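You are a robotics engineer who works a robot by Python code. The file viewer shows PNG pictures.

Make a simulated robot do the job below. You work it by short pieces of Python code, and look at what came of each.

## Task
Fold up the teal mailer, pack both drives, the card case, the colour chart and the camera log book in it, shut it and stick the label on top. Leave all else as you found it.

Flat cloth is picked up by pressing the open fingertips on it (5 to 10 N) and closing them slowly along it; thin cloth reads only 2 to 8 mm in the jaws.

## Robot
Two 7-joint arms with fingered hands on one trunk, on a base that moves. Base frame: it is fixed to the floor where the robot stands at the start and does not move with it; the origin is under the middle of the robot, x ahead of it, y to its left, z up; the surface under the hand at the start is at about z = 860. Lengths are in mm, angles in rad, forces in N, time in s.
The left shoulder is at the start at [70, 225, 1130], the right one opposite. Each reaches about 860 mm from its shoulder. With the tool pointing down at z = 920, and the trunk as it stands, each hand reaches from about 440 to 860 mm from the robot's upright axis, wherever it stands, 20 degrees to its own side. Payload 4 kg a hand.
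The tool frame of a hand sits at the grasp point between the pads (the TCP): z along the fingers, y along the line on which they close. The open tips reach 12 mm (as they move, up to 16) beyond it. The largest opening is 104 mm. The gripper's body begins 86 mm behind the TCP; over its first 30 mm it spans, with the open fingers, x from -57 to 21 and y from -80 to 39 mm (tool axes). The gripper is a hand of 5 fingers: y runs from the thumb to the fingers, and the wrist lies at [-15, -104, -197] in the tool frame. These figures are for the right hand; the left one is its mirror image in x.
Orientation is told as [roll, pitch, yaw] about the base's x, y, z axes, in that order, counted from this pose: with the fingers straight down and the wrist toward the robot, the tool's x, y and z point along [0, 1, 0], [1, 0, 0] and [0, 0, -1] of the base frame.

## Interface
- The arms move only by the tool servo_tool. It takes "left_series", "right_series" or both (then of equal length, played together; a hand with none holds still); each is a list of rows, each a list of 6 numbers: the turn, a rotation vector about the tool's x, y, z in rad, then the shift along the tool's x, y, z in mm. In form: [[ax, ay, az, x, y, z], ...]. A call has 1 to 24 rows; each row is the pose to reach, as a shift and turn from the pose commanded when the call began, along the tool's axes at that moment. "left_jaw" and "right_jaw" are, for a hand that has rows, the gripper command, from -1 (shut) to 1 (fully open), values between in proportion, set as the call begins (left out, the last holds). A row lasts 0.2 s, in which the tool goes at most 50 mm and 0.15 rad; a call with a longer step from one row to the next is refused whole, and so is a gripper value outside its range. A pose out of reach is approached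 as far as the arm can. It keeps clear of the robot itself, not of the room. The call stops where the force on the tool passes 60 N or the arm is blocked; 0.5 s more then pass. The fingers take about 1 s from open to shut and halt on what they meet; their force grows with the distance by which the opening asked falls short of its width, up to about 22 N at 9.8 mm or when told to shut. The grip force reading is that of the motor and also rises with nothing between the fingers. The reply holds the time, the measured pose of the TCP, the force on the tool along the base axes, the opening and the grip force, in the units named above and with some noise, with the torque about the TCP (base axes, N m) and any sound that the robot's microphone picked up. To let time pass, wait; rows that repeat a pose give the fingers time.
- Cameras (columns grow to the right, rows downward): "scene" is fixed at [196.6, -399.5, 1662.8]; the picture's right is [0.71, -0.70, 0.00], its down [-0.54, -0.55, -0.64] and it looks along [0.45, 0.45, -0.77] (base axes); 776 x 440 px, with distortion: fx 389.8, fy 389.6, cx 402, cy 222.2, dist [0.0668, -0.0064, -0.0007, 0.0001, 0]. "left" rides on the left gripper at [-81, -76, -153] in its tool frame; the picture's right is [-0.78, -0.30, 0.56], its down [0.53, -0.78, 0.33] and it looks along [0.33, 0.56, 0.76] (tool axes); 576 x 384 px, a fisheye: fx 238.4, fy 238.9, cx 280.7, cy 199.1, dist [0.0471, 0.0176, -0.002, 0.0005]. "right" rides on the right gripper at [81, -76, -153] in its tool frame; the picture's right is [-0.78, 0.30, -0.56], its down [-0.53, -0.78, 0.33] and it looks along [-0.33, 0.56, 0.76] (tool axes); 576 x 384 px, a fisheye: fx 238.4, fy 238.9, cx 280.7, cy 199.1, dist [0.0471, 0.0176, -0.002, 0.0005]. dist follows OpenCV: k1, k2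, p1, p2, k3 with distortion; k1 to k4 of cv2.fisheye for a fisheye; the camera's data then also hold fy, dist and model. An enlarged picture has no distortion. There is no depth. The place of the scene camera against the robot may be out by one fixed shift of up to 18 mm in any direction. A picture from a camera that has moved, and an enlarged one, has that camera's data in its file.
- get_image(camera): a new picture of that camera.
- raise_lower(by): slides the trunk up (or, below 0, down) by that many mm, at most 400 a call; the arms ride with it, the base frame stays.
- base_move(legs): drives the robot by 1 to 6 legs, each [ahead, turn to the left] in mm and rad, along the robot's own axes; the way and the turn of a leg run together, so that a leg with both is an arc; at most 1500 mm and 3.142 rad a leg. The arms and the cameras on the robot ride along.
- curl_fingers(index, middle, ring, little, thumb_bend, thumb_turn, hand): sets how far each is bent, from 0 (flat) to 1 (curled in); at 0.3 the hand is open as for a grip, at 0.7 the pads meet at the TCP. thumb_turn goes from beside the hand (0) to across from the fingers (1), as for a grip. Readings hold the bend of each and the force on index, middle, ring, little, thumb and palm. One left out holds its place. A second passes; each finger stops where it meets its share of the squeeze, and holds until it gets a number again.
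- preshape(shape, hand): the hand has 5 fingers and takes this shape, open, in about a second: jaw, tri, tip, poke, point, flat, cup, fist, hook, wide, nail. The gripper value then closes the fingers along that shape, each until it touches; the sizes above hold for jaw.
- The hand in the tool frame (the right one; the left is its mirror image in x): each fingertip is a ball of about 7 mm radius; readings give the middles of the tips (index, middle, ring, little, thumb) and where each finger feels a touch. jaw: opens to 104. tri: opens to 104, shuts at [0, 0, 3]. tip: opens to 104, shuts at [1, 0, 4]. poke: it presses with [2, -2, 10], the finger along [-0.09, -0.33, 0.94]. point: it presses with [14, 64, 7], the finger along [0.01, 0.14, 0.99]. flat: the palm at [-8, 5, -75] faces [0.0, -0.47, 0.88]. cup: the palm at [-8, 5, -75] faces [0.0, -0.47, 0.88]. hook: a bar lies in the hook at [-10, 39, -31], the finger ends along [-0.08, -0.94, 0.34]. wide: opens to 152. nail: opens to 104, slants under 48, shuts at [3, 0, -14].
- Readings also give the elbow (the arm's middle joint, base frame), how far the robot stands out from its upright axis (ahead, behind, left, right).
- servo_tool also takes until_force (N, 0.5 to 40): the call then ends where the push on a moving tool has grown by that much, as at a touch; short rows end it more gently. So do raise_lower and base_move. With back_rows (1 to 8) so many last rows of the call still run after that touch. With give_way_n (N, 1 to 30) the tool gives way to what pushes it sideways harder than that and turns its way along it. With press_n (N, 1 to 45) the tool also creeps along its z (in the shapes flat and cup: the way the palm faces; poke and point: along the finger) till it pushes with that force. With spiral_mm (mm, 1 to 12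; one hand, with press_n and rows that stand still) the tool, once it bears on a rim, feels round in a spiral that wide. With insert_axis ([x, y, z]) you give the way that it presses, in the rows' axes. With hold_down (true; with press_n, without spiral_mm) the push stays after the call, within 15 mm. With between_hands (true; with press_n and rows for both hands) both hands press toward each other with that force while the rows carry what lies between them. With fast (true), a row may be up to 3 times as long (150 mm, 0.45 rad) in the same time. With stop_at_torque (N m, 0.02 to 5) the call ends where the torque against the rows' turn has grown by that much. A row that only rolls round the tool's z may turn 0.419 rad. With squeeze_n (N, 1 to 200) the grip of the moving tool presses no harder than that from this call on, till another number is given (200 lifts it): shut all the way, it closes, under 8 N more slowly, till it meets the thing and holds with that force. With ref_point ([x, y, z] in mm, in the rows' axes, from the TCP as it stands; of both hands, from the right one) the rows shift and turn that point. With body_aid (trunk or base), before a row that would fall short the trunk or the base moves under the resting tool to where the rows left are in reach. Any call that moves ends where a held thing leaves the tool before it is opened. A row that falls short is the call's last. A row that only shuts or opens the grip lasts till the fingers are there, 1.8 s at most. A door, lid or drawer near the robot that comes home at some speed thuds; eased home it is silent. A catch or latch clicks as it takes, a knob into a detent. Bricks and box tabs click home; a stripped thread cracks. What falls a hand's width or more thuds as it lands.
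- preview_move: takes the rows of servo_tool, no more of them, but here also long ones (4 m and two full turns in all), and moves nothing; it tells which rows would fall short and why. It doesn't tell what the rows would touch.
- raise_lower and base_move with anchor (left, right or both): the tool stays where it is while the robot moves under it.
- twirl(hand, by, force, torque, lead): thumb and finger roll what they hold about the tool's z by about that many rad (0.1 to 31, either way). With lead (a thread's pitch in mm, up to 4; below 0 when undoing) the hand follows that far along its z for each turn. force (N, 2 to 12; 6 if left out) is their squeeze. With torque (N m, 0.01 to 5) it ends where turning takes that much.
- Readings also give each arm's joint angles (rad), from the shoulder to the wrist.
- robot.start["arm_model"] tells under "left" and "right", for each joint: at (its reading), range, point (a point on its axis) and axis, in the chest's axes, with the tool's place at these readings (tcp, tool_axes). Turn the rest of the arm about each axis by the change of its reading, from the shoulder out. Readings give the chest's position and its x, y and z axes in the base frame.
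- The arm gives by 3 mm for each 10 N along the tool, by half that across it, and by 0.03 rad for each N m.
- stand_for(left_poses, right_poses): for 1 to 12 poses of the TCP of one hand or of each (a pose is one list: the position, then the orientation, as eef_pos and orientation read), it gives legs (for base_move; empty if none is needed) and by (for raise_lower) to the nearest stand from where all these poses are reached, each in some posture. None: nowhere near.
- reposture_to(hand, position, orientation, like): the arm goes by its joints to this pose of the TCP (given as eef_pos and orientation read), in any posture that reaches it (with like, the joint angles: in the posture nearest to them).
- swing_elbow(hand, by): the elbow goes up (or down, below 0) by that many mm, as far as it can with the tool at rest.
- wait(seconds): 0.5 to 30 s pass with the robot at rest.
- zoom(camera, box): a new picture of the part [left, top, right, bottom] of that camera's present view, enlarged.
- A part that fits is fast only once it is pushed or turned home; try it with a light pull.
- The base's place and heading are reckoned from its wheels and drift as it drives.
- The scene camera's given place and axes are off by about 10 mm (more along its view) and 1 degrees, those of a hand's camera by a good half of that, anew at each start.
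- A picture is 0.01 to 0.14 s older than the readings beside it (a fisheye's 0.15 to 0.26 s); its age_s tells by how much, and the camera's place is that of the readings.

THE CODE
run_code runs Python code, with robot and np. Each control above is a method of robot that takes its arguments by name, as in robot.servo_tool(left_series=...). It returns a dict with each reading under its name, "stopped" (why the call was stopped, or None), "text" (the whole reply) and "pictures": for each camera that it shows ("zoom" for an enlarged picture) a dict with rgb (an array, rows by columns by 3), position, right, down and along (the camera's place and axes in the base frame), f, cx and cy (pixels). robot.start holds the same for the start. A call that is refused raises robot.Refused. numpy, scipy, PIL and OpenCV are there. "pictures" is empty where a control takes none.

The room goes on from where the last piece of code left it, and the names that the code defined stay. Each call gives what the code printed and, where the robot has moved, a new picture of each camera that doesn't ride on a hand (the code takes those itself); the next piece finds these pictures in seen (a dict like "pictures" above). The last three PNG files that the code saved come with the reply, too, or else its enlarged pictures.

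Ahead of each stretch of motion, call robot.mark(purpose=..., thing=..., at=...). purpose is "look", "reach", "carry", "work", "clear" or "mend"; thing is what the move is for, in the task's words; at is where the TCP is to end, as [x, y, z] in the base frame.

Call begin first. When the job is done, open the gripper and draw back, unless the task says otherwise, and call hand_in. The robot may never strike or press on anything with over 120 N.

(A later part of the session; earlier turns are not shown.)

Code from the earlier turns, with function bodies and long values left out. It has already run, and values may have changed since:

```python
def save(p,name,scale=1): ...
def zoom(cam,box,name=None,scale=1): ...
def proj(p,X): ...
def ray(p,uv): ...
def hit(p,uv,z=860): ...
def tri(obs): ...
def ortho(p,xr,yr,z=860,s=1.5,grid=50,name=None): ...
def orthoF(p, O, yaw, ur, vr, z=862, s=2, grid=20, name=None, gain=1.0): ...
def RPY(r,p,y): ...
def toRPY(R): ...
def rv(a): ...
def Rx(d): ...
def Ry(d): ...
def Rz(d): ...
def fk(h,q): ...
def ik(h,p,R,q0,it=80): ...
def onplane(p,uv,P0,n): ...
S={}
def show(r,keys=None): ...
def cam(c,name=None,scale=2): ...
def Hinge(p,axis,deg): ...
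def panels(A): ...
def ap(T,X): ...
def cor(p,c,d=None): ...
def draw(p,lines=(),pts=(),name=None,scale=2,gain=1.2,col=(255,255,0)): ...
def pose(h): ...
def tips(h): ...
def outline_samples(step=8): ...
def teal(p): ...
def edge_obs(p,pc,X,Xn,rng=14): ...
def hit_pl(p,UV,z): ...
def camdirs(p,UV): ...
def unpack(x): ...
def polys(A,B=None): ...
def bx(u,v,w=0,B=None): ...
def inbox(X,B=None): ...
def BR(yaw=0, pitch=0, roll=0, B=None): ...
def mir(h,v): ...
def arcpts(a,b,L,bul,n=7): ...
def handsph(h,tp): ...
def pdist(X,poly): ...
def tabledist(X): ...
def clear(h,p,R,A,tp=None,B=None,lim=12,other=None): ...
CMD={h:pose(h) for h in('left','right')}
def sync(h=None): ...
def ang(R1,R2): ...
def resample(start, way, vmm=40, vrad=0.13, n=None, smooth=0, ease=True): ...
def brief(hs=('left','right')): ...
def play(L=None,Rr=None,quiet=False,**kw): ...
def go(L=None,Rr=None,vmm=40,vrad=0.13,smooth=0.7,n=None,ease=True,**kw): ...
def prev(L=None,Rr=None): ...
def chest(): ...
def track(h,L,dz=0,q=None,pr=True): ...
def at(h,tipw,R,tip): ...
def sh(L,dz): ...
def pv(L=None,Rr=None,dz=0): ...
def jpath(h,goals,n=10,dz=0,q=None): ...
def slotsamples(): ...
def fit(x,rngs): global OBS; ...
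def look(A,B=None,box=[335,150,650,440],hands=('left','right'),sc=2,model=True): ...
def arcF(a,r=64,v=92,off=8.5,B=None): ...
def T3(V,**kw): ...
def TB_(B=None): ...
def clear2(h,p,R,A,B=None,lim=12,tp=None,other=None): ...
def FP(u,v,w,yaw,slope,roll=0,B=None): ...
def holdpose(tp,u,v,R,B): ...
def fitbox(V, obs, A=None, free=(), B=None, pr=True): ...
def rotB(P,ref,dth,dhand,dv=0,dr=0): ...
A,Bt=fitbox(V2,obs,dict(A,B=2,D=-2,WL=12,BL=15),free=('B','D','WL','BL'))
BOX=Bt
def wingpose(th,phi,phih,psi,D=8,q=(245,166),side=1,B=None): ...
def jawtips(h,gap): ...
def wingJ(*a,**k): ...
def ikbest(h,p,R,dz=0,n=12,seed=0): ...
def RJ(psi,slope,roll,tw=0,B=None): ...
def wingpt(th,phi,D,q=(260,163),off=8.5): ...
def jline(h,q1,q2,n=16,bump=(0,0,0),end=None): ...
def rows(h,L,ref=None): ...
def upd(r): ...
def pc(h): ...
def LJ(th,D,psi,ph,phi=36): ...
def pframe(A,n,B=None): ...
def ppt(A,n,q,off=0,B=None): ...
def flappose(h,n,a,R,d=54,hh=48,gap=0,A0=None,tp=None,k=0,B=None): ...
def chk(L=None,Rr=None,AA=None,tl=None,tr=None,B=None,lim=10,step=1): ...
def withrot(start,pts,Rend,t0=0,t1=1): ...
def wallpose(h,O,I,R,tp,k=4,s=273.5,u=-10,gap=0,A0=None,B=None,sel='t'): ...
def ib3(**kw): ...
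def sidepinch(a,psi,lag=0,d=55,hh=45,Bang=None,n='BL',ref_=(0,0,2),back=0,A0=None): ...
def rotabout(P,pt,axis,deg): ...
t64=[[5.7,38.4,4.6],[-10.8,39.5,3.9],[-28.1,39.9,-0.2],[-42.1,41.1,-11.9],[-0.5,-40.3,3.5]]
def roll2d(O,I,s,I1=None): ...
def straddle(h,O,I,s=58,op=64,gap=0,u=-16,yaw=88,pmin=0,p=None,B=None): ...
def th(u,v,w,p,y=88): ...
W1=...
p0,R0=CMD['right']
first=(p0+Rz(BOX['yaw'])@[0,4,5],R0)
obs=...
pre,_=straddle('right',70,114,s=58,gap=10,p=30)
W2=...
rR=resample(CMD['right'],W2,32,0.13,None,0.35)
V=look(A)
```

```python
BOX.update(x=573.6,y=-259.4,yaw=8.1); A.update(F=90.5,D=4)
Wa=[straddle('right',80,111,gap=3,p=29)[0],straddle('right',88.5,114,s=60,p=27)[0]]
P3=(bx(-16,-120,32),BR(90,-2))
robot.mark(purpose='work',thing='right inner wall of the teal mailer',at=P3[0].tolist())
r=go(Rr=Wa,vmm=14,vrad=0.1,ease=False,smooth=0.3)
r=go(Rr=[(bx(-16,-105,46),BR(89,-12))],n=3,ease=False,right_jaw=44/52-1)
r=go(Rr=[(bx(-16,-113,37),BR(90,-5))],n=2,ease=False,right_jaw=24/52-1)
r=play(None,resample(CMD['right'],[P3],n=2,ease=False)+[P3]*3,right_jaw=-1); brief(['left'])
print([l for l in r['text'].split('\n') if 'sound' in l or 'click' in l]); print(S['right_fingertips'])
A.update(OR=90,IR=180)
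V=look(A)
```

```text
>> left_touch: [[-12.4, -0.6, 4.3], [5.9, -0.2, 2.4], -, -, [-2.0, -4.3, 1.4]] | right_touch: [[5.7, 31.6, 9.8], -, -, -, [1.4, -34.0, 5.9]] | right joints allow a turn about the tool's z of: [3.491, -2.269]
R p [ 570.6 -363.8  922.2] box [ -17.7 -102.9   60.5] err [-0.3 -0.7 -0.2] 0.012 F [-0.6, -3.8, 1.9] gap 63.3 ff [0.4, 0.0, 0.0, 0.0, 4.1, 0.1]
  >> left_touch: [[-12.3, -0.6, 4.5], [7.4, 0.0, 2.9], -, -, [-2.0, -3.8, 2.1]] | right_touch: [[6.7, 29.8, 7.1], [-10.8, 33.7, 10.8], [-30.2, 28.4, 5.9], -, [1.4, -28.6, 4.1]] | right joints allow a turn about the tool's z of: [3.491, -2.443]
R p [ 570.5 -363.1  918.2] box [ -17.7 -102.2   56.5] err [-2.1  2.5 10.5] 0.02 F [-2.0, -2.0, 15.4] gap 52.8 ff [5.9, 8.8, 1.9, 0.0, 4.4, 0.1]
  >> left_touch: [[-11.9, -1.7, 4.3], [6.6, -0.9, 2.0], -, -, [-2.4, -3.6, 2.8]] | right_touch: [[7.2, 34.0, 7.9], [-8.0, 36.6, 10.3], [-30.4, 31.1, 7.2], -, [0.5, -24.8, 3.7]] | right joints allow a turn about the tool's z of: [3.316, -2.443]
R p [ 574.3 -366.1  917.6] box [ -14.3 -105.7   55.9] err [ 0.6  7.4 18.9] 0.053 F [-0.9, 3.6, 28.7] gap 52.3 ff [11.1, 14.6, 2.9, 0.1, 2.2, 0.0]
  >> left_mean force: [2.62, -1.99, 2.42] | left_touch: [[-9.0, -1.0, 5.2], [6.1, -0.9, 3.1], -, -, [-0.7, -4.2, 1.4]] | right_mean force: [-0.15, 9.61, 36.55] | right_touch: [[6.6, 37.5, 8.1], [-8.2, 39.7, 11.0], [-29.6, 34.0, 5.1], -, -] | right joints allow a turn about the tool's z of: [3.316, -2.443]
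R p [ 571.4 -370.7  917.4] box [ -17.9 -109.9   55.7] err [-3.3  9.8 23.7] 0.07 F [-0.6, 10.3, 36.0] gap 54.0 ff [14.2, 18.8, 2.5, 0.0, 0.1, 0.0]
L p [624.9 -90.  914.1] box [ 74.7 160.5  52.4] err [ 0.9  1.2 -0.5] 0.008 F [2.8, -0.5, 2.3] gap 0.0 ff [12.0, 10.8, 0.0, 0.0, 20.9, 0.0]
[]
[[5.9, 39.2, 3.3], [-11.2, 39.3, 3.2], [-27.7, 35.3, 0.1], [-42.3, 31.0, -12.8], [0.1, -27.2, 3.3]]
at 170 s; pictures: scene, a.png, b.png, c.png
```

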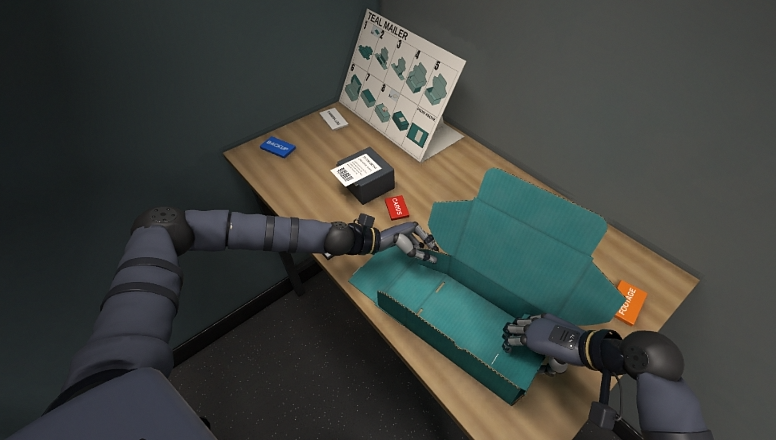

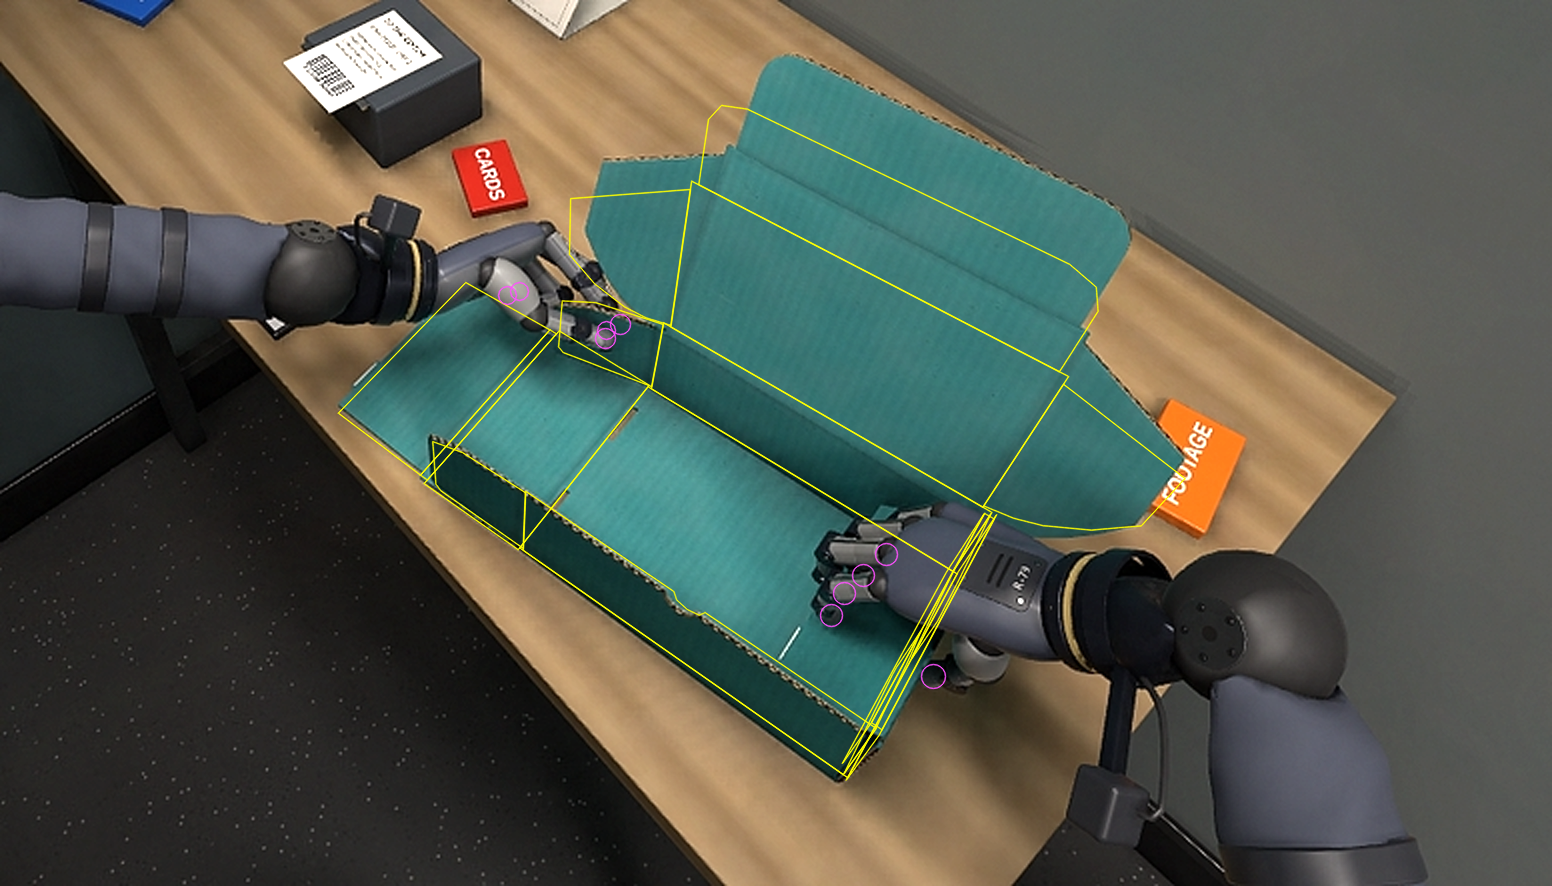

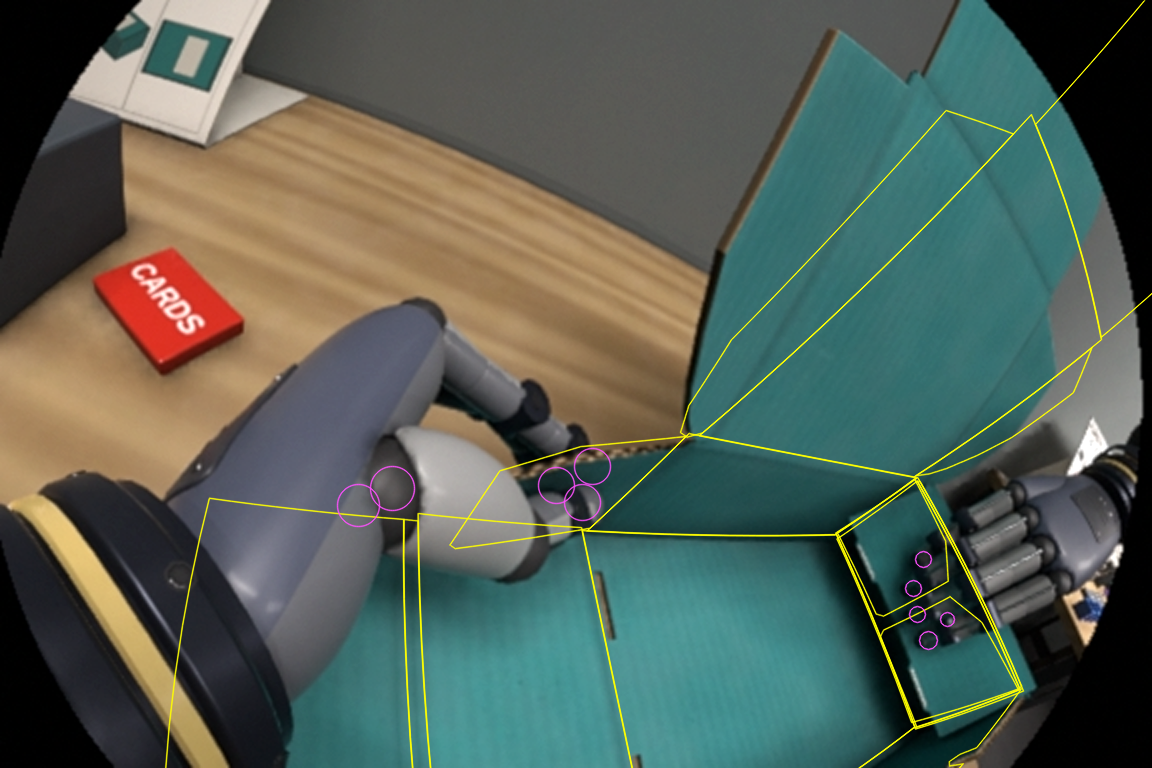

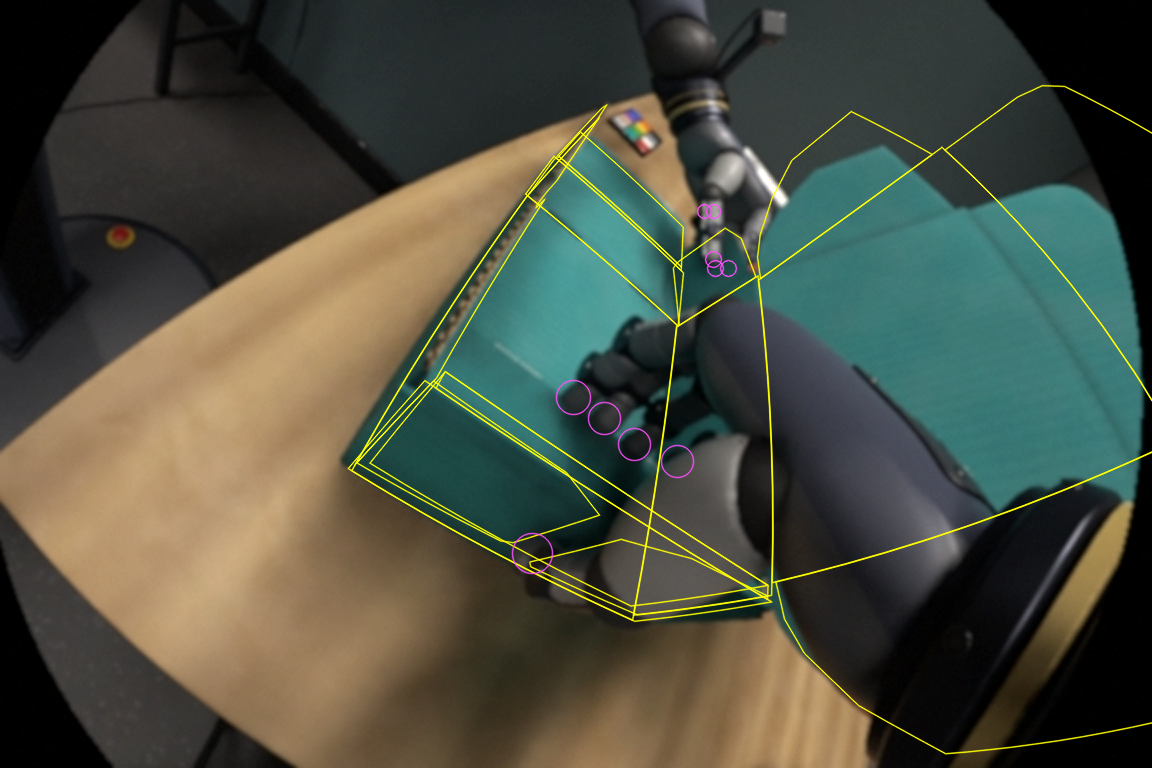

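```python
z1=cor(zoom('left',[405,225,535,375]),'left'); draw(z1,[],[],'a.png',2,gain=3.5)
z2=cor(zoom('scene',[485,340,545,410]),'scene'); draw(z2,[],[],'b.png',2,gain=2.2)
z3=cor(zoom('right',[160,130,290,260]),'right'); draw(z3,[],[],'c.png',2,gain=2.0)
V.update(z1=z1,z2=z2,z3=z3)
```

```text
at 170 s; pictures: a.png, b.png, c.png
```

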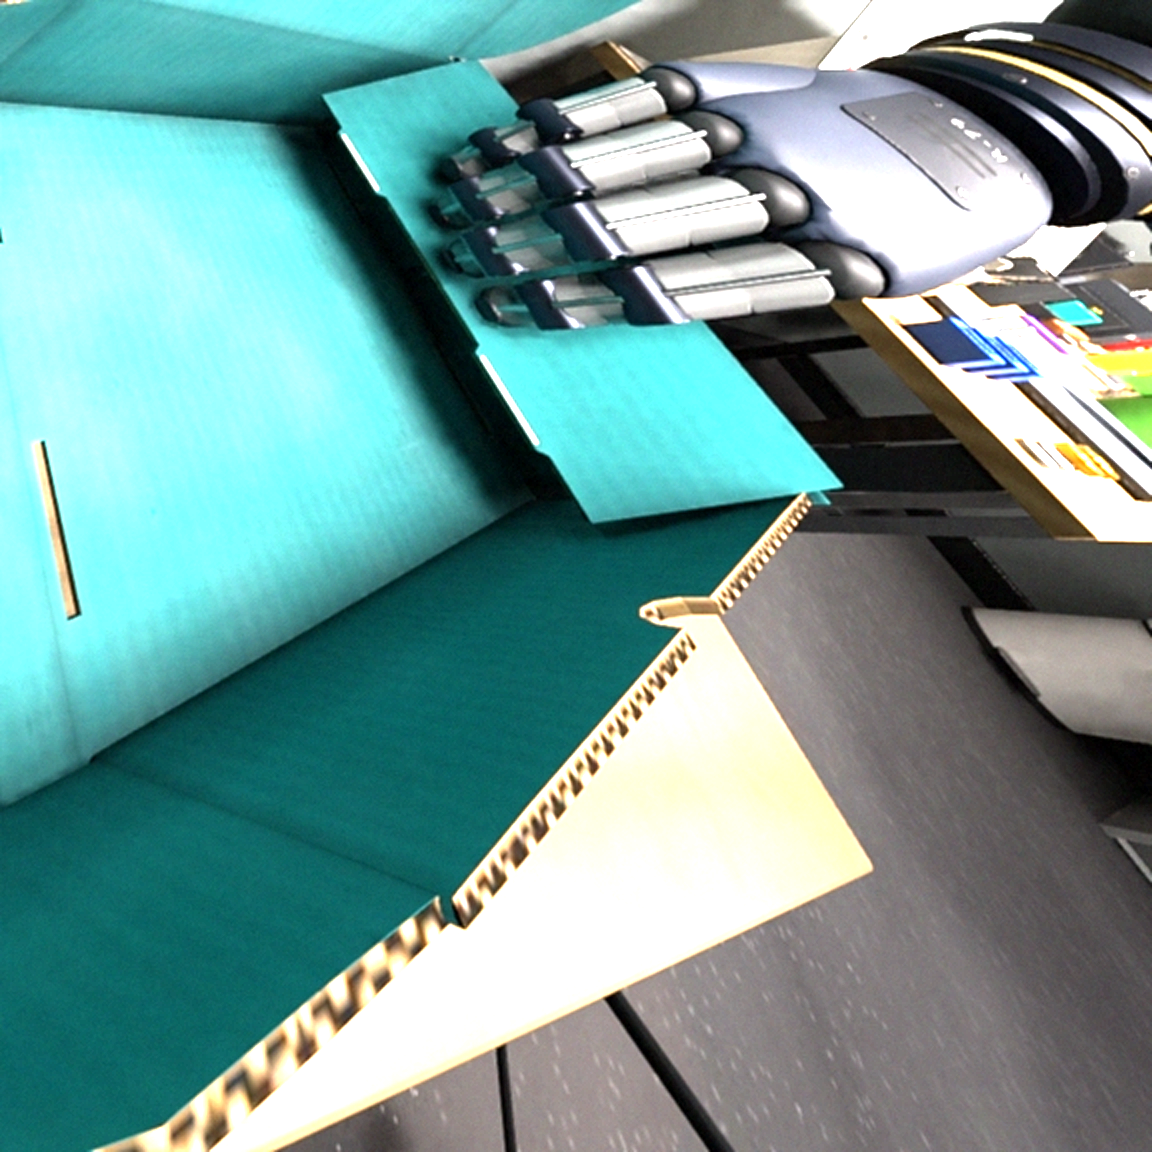

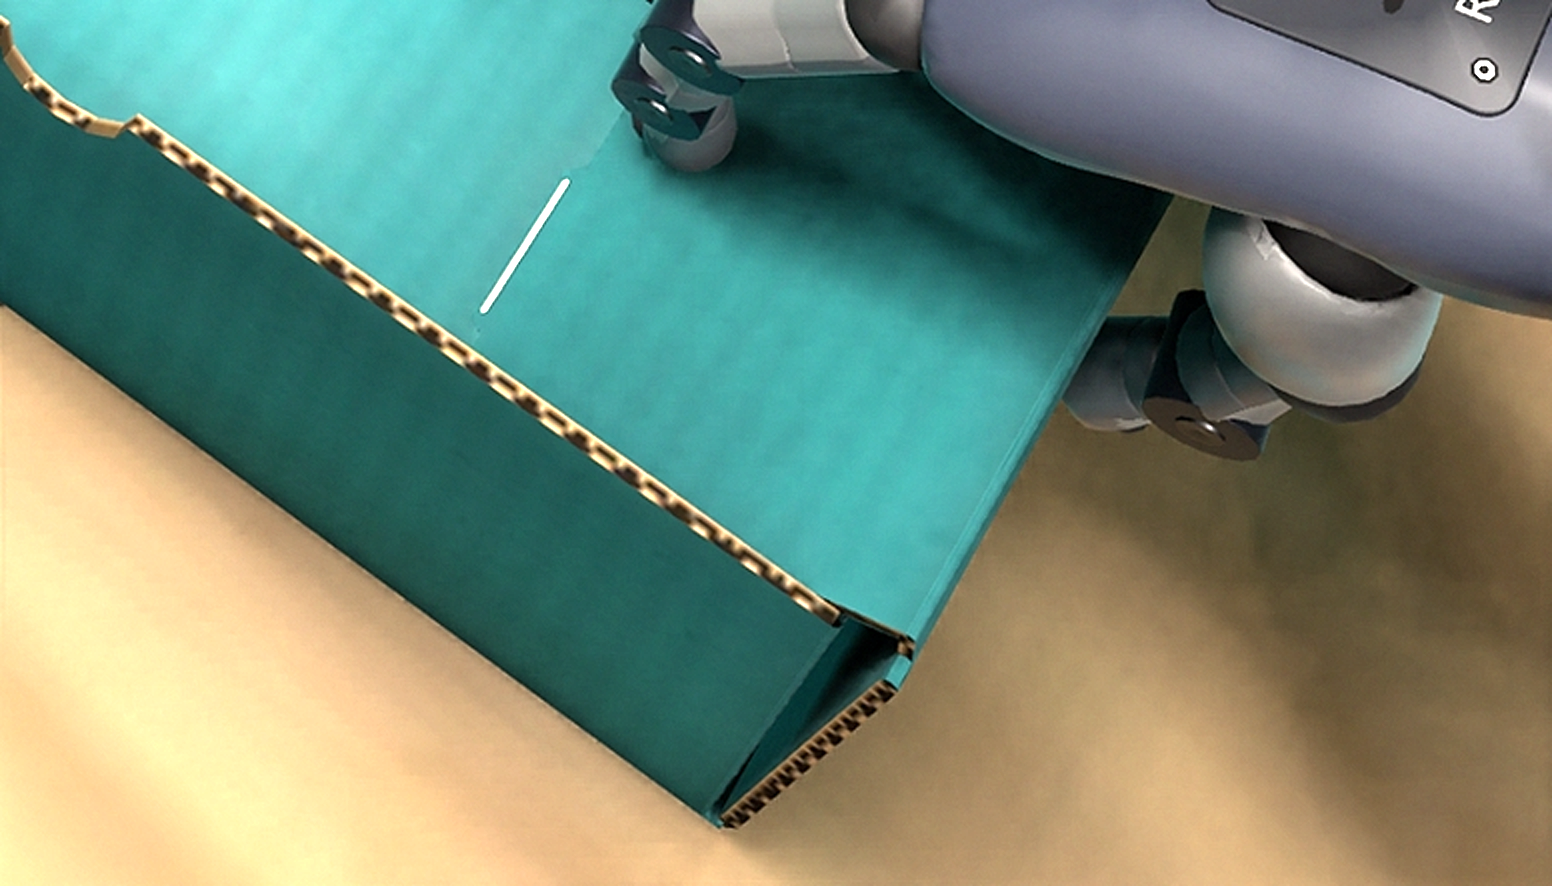

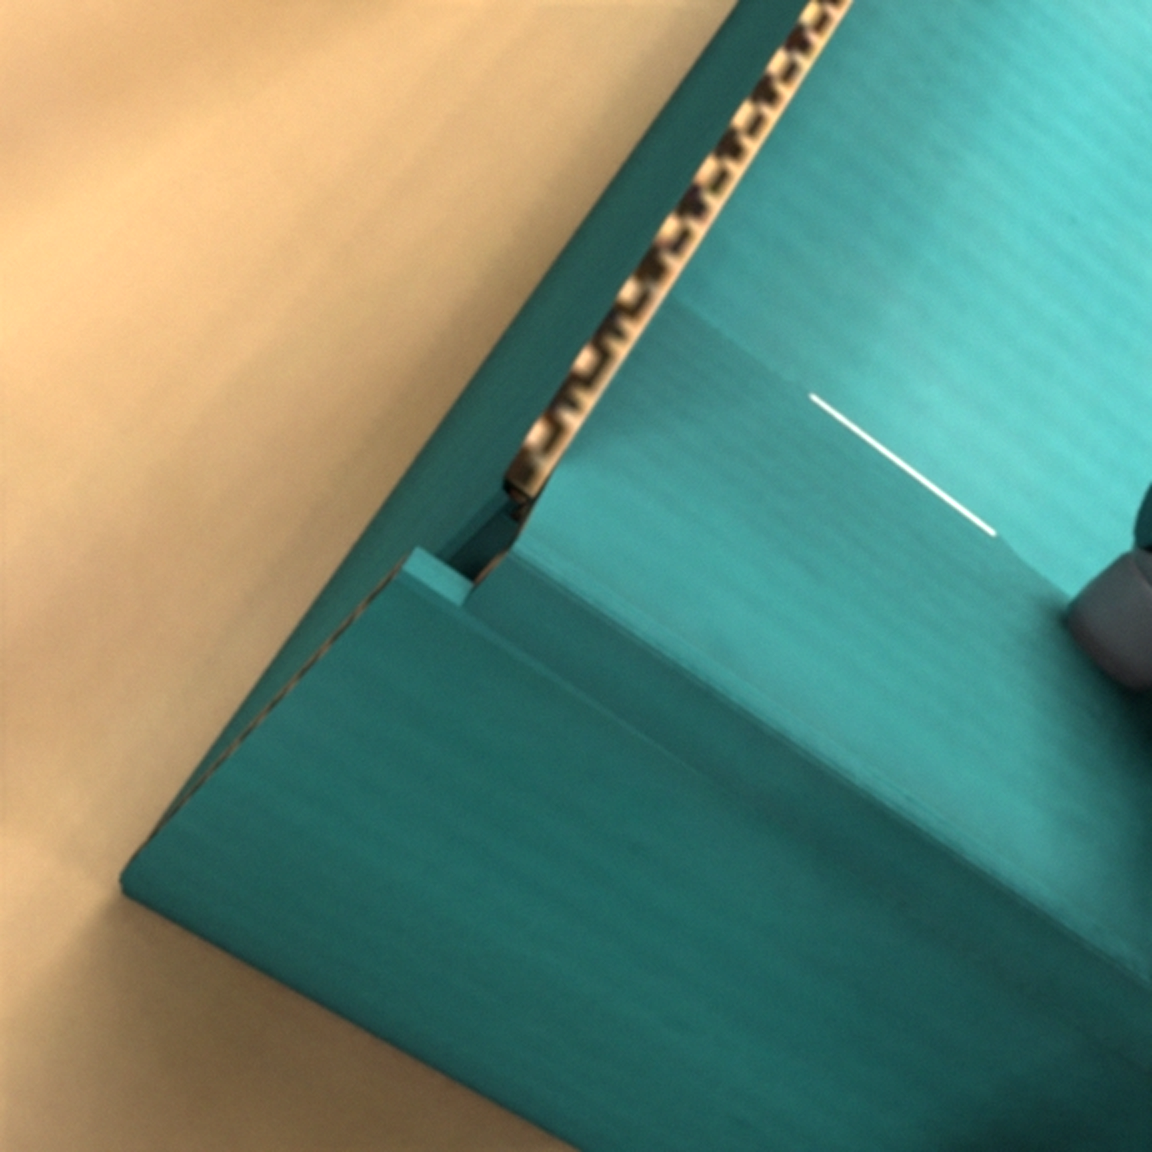

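```python
print('tab front end',ib3(z1=(537,443),z2=(484,311),z3=(812,397)),'tab back end',ib3(z1=(481,353),z2=(567,180),z3=(994,533)))
print('hinge2 front',ib3(z1=(842,489),z2=(912,640),z3=(513,548)))
print('outer top front',ib3(z2=(895,688),z3=(405,565)))
print('F top right',ib3(z1=(806,497),z2=(835,615),z3=(520,487)))
print('outer bottom front',ib3(z2=(730,826),z3=(124,888)))
print('tips',inbox(tips('right')).round(1))
obs=[('z2',(726,826),'base',(-84,-127)),('z3',(122,885),'base',(-84,-127)),('scene',(340,407),'IL',(-78,300.5)),('z1',(73,615),'base',(-62,122)),('z1',(39,441),'base',(-28,122)),('scene',(431,437),'FL',(-150,201)),('z1',(806,497),'F',(-168,-123)),('z2',(835,615),'F',(-168,-123)),('z1',(455,58),'B',(168,-123)),('scene',(1088,328),'D',(330,-117)),('scene',(729,146),'D',(330,117))]
a,b=fitbox(V,obs,A,free=('B','F','D'))
```

```text
tab front end (array([-60.2, -58.9,  43.4]), array([0.9, 1. , 1.3])) tab back end (array([-35. , -59.4,  43.3]), array([0.7, 1.1, 1. ]))
hinge2 front (array([ -84.8, -127. ,   89.6]), array([1.2, 1.3, 1.9]))
outer top front (array([ -87.7, -127.2,   79.2]), array([0.4, 0.4]))
F top right (array([ -85.2, -117.7,   82.4]), array([1.1, 1.1, 1.6]))
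outer bottom front (array([ -86.1, -121.6,   -3. ]), array([0.6, 0.6]))
tips [[ -24.   -70.6   56.3]
 [  -6.9  -70.4   56.7]
 [   9.6  -74.6   59.7]
 [  24.   -80.1   72.4]
 [ -17.7 -136.6   49.6]]
{'x': 571.0, 'y': -258.4, 'yaw': 7.0, 'z': 861.7} {'F': 90.4, 'B': 91.7, 'D': -16.5, 'WL': 26.0, 'BL': 12.0, 'BR': 88.0, 'FR': 92.0, 'OR': 90.0, 'IR': 180.0} [1.1 1.2 1.7 1.4 1.4 0.8 0.3 1.3 2.1 3.2 1.1]
at 170 s; pictures: none, as the robot has not moved
```

```python
BOX.update(x=571.0,y=-258.3,yaw=7.0); A.update(F=90.4,B=89.5,D=-12,OR=90,IR=112)
ev=Rz(BOX['yaw'])@[0,1,0]; eu=Rz(BOX['yaw'])@[1,0,0]
def thm(h,v,w,p,op,u=-14,yaw=90,B=None):
    sg=-1 if h=='right' else 1
    return at(h,bx(u,-sg*v,w,B),BR(-sg*yaw,-p,0,B),[0,-(op/2+8),3])
Q1=thm('right',-130.5,72,8,54)
tp=jawtips('right',54); print(inbox(Q1[0]),inbox(Q1[0]+Q1[1]@tp[0]),clear('right',*Q1,A,tp=tp))
LB=rotabout(CMD['left'],bx(81.5,0,0),-ev,-2.0); LB=(LB[0]-[0,0,1.5],LB[1])
pr,Rr0=pose('right')
robot.mark(purpose='mend',thing='right side wall of the teal mailer',at=Q1[0].tolist())
r=play(resample(CMD['left'],[LB],n=4,ease=False),resample(CMD['right'],[(pr+[0,0,4],BR(90,-3)),Q1],vmm=12,n=4,ease=False),right_jaw=54/52-1)
print(inbox(tips('right')).round(1))
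V=look(A)
z2=cor(zoom('scene',[485,340,545,410]),'scene'); draw(z2,[],[],'b.png',2,gain=2.2); V['z2']=z2
```

```text
[-14.   -96.26  79.84] [-20.   -62.1   81.13] {'FR': ('tT', 4), 'OR': ('tT', -2), 'SR': ('tT', 4), 'IR': ('mT', 7)}
  >> left_touch: [[-11.4, -1.7, 3.8], [7.4, -1.1, 1.7], -, -, [-1.8, -4.5, 3.9]] | right_touch: [-, -, -, -, [1.4, -35.8, 3.9]] | left joints allow a turn about the tool's z of: [1.92, -0.524] | right joints allow a turn about the tool's z of: [3.84, -2.443]
L p [629.2 -89.1 911.2] box [ 78.4 160.8  49.5] err [ 3.4  1.9 -2.2] 0.005 F [0.2, 4.2, 4.0] gap 0.0 ff [14.1, 9.8, 0.0, 0.0, 22.4, 0.0]
R p [ 569.3 -356.2  941.7] box [-13.6 -97.   80. ] err [ 0.5 -0.7  0.2] 0.005 F [-1.7, -4.3, -0.8] gap 59.1 ff [0.1, 0.0, 0.1, 0.1, 4.6, 0.1]
[[ -19.5  -62.9   80.4]
 [  -2.3  -63.4   80.5]
 [  14.1  -62.9   84.1]
 [  28.6  -63.1   96.2]
 [ -14.4 -137.9   71.2]]
at 171 s; pictures: scene, a.png, c.png, b.png
```

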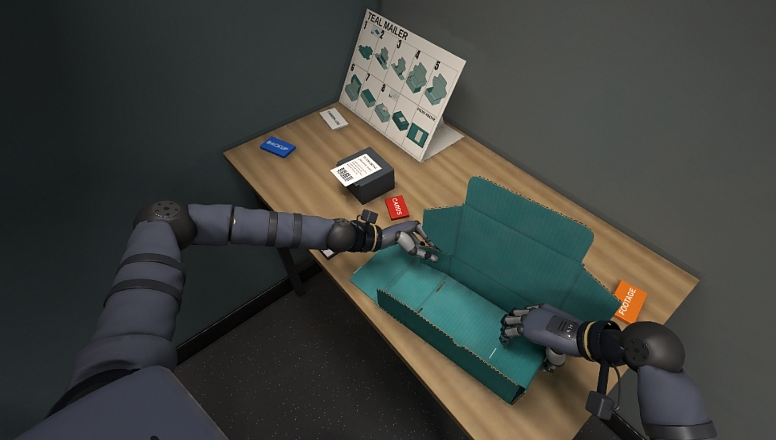

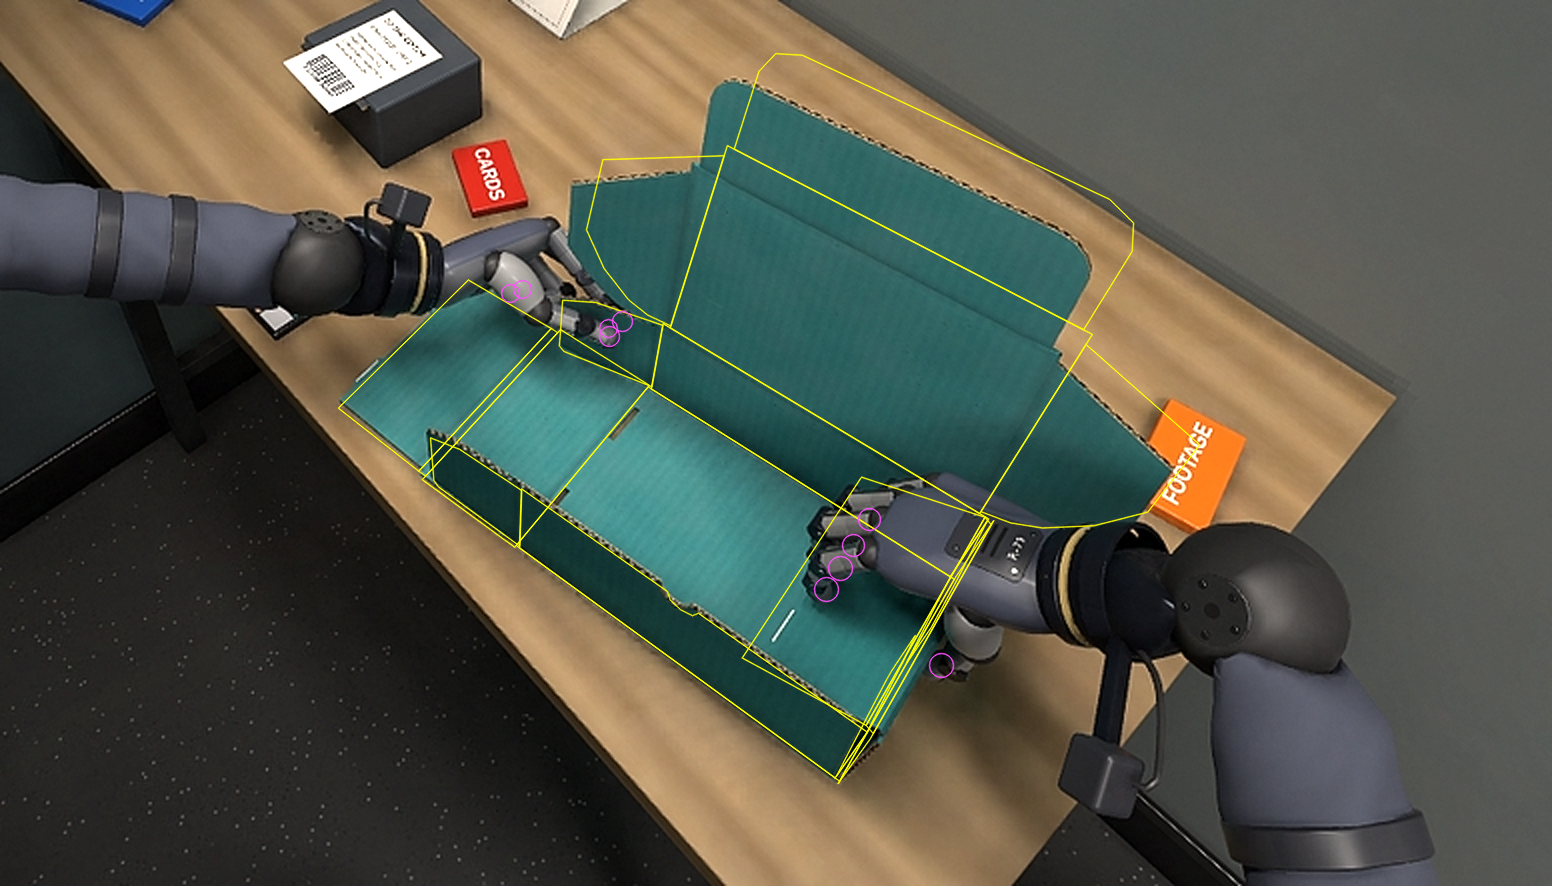

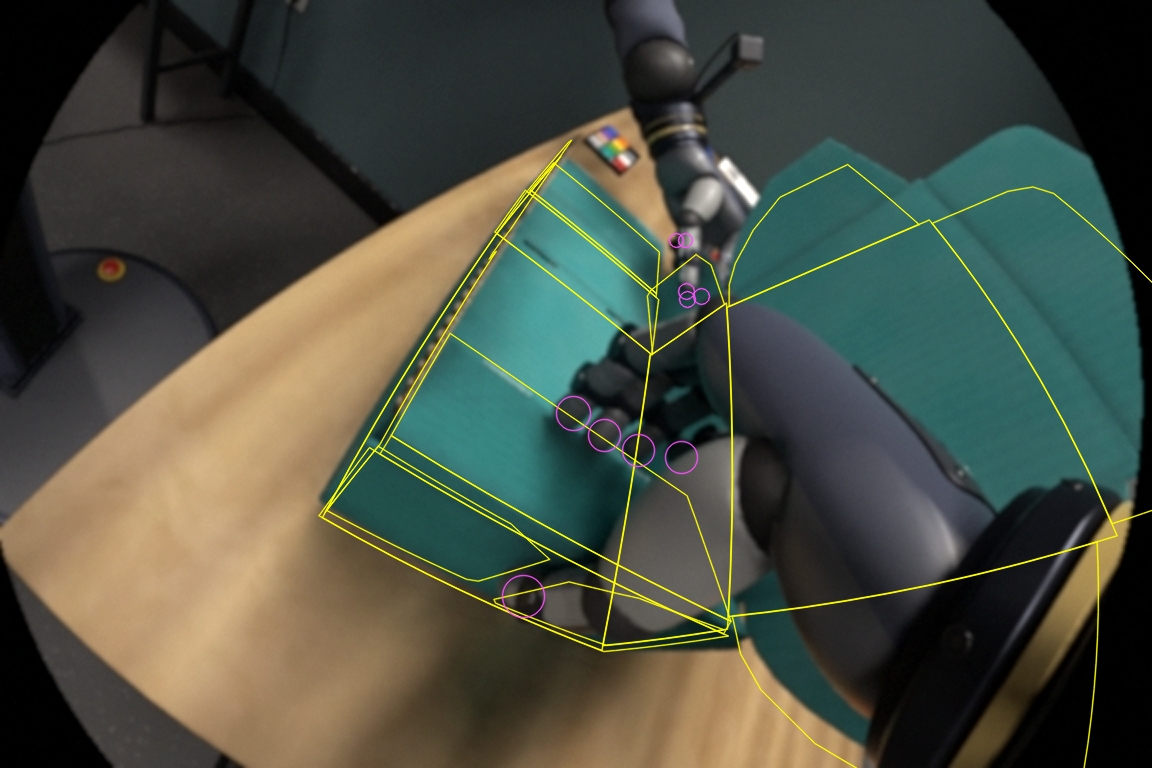

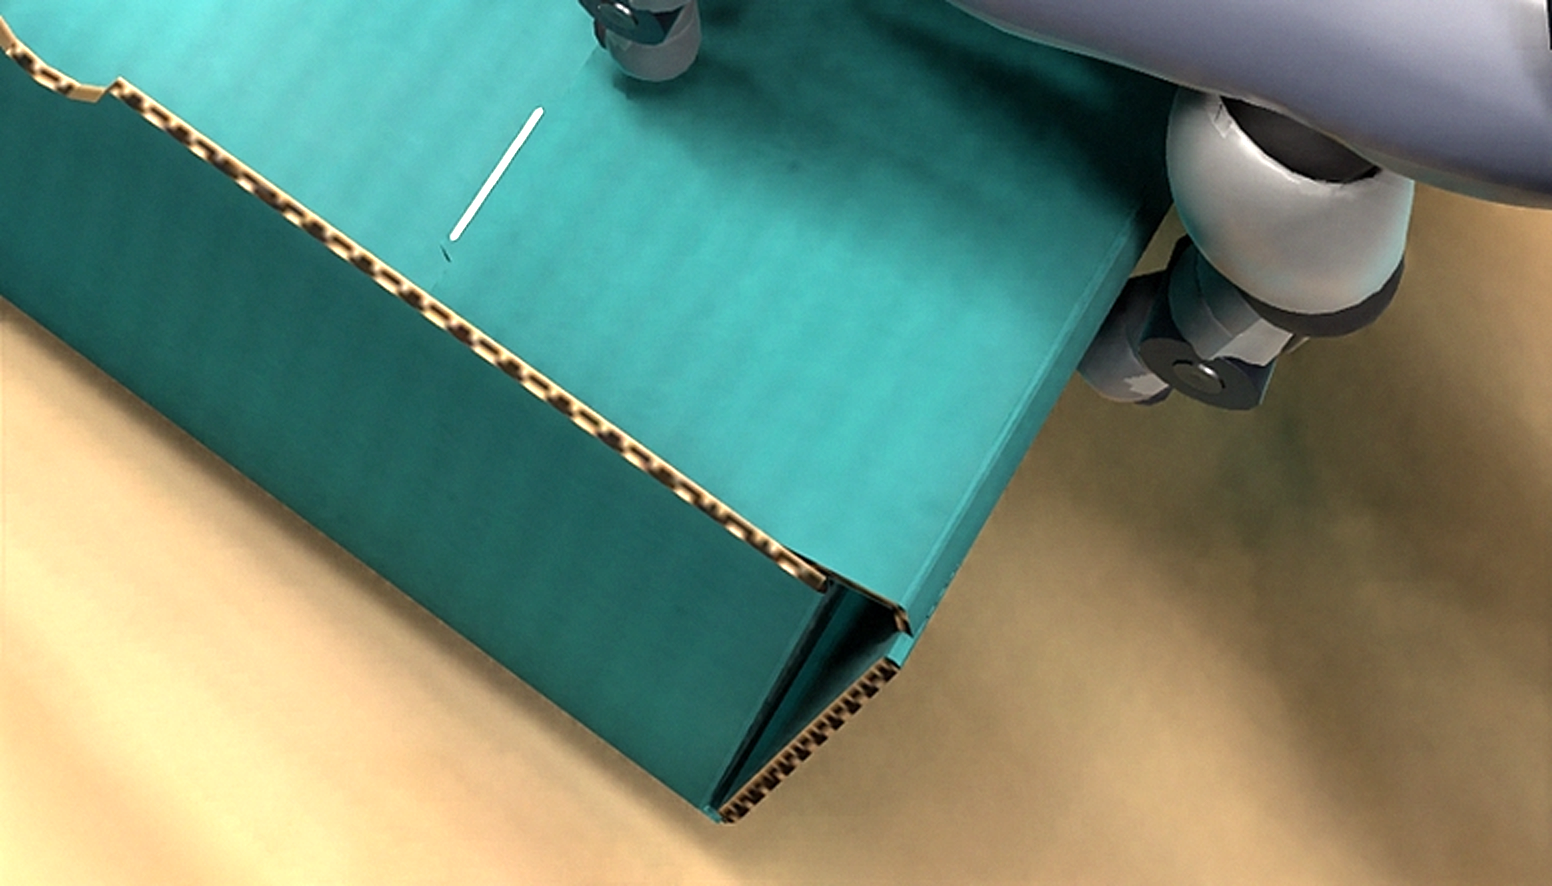

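```python
LB=rotabout(CMD['left'],bx(81.5,0,0),-ev,-3.5); LB=(LB[0]+[0,0,2.0],LB[1])
robot.mark(purpose='mend',thing='back wall of the teal mailer',at=LB[0].tolist())
r=play(resample(CMD['left'],[LB],n=3,ease=False),None); brief(['right'])
print(inbox(tips('right')).round(1))
A.update(B=86,D=0)
V=look(A)
z2=cor(zoom('scene',[485,340,545,410]),'scene'); draw(z2,[],[],'c.png',2,gain=2.2); V['z2']=z2
```

```text
>> left_touch: [[-12.6, -1.9, 4.1], [7.5, -1.1, 2.4], -, -, [-2.6, -4.1, 3.3]] | right_touch: [-, -, -, -, [-0.7, -30.1, 2.7]] | left joints allow a turn about the tool's z of: [1.92, -0.349]
L p [632.9 -85.2 911.4] box [ 82.5 164.3  49.7] err [ 3.9  5.4 -4.3] 0.004 F [1.2, 7.3, 2.6] gap 0.0 ff [14.3, 11.3, 0.1, 0.1, 22.3, 0.1]
R p [ 567.7 -356.5  940.3] box [-15.2 -97.1  78.6] err [-1.1 -1.  -1.2] 0.006 F [-1.6, -8.5, 0.3] gap 52.8 ff [0.1, 0.0, 0.0, 0.1, 8.2, 0.0]
[[ -21.1  -63.    79. ]
 [  -3.9  -63.5   79. ]
 [  12.6  -63.    82.7]
 [  27.   -63.2   94.7]
 [ -14.7 -131.4   71.3]]
at 172 s; pictures: scene, a.png, b.png, c.png
```

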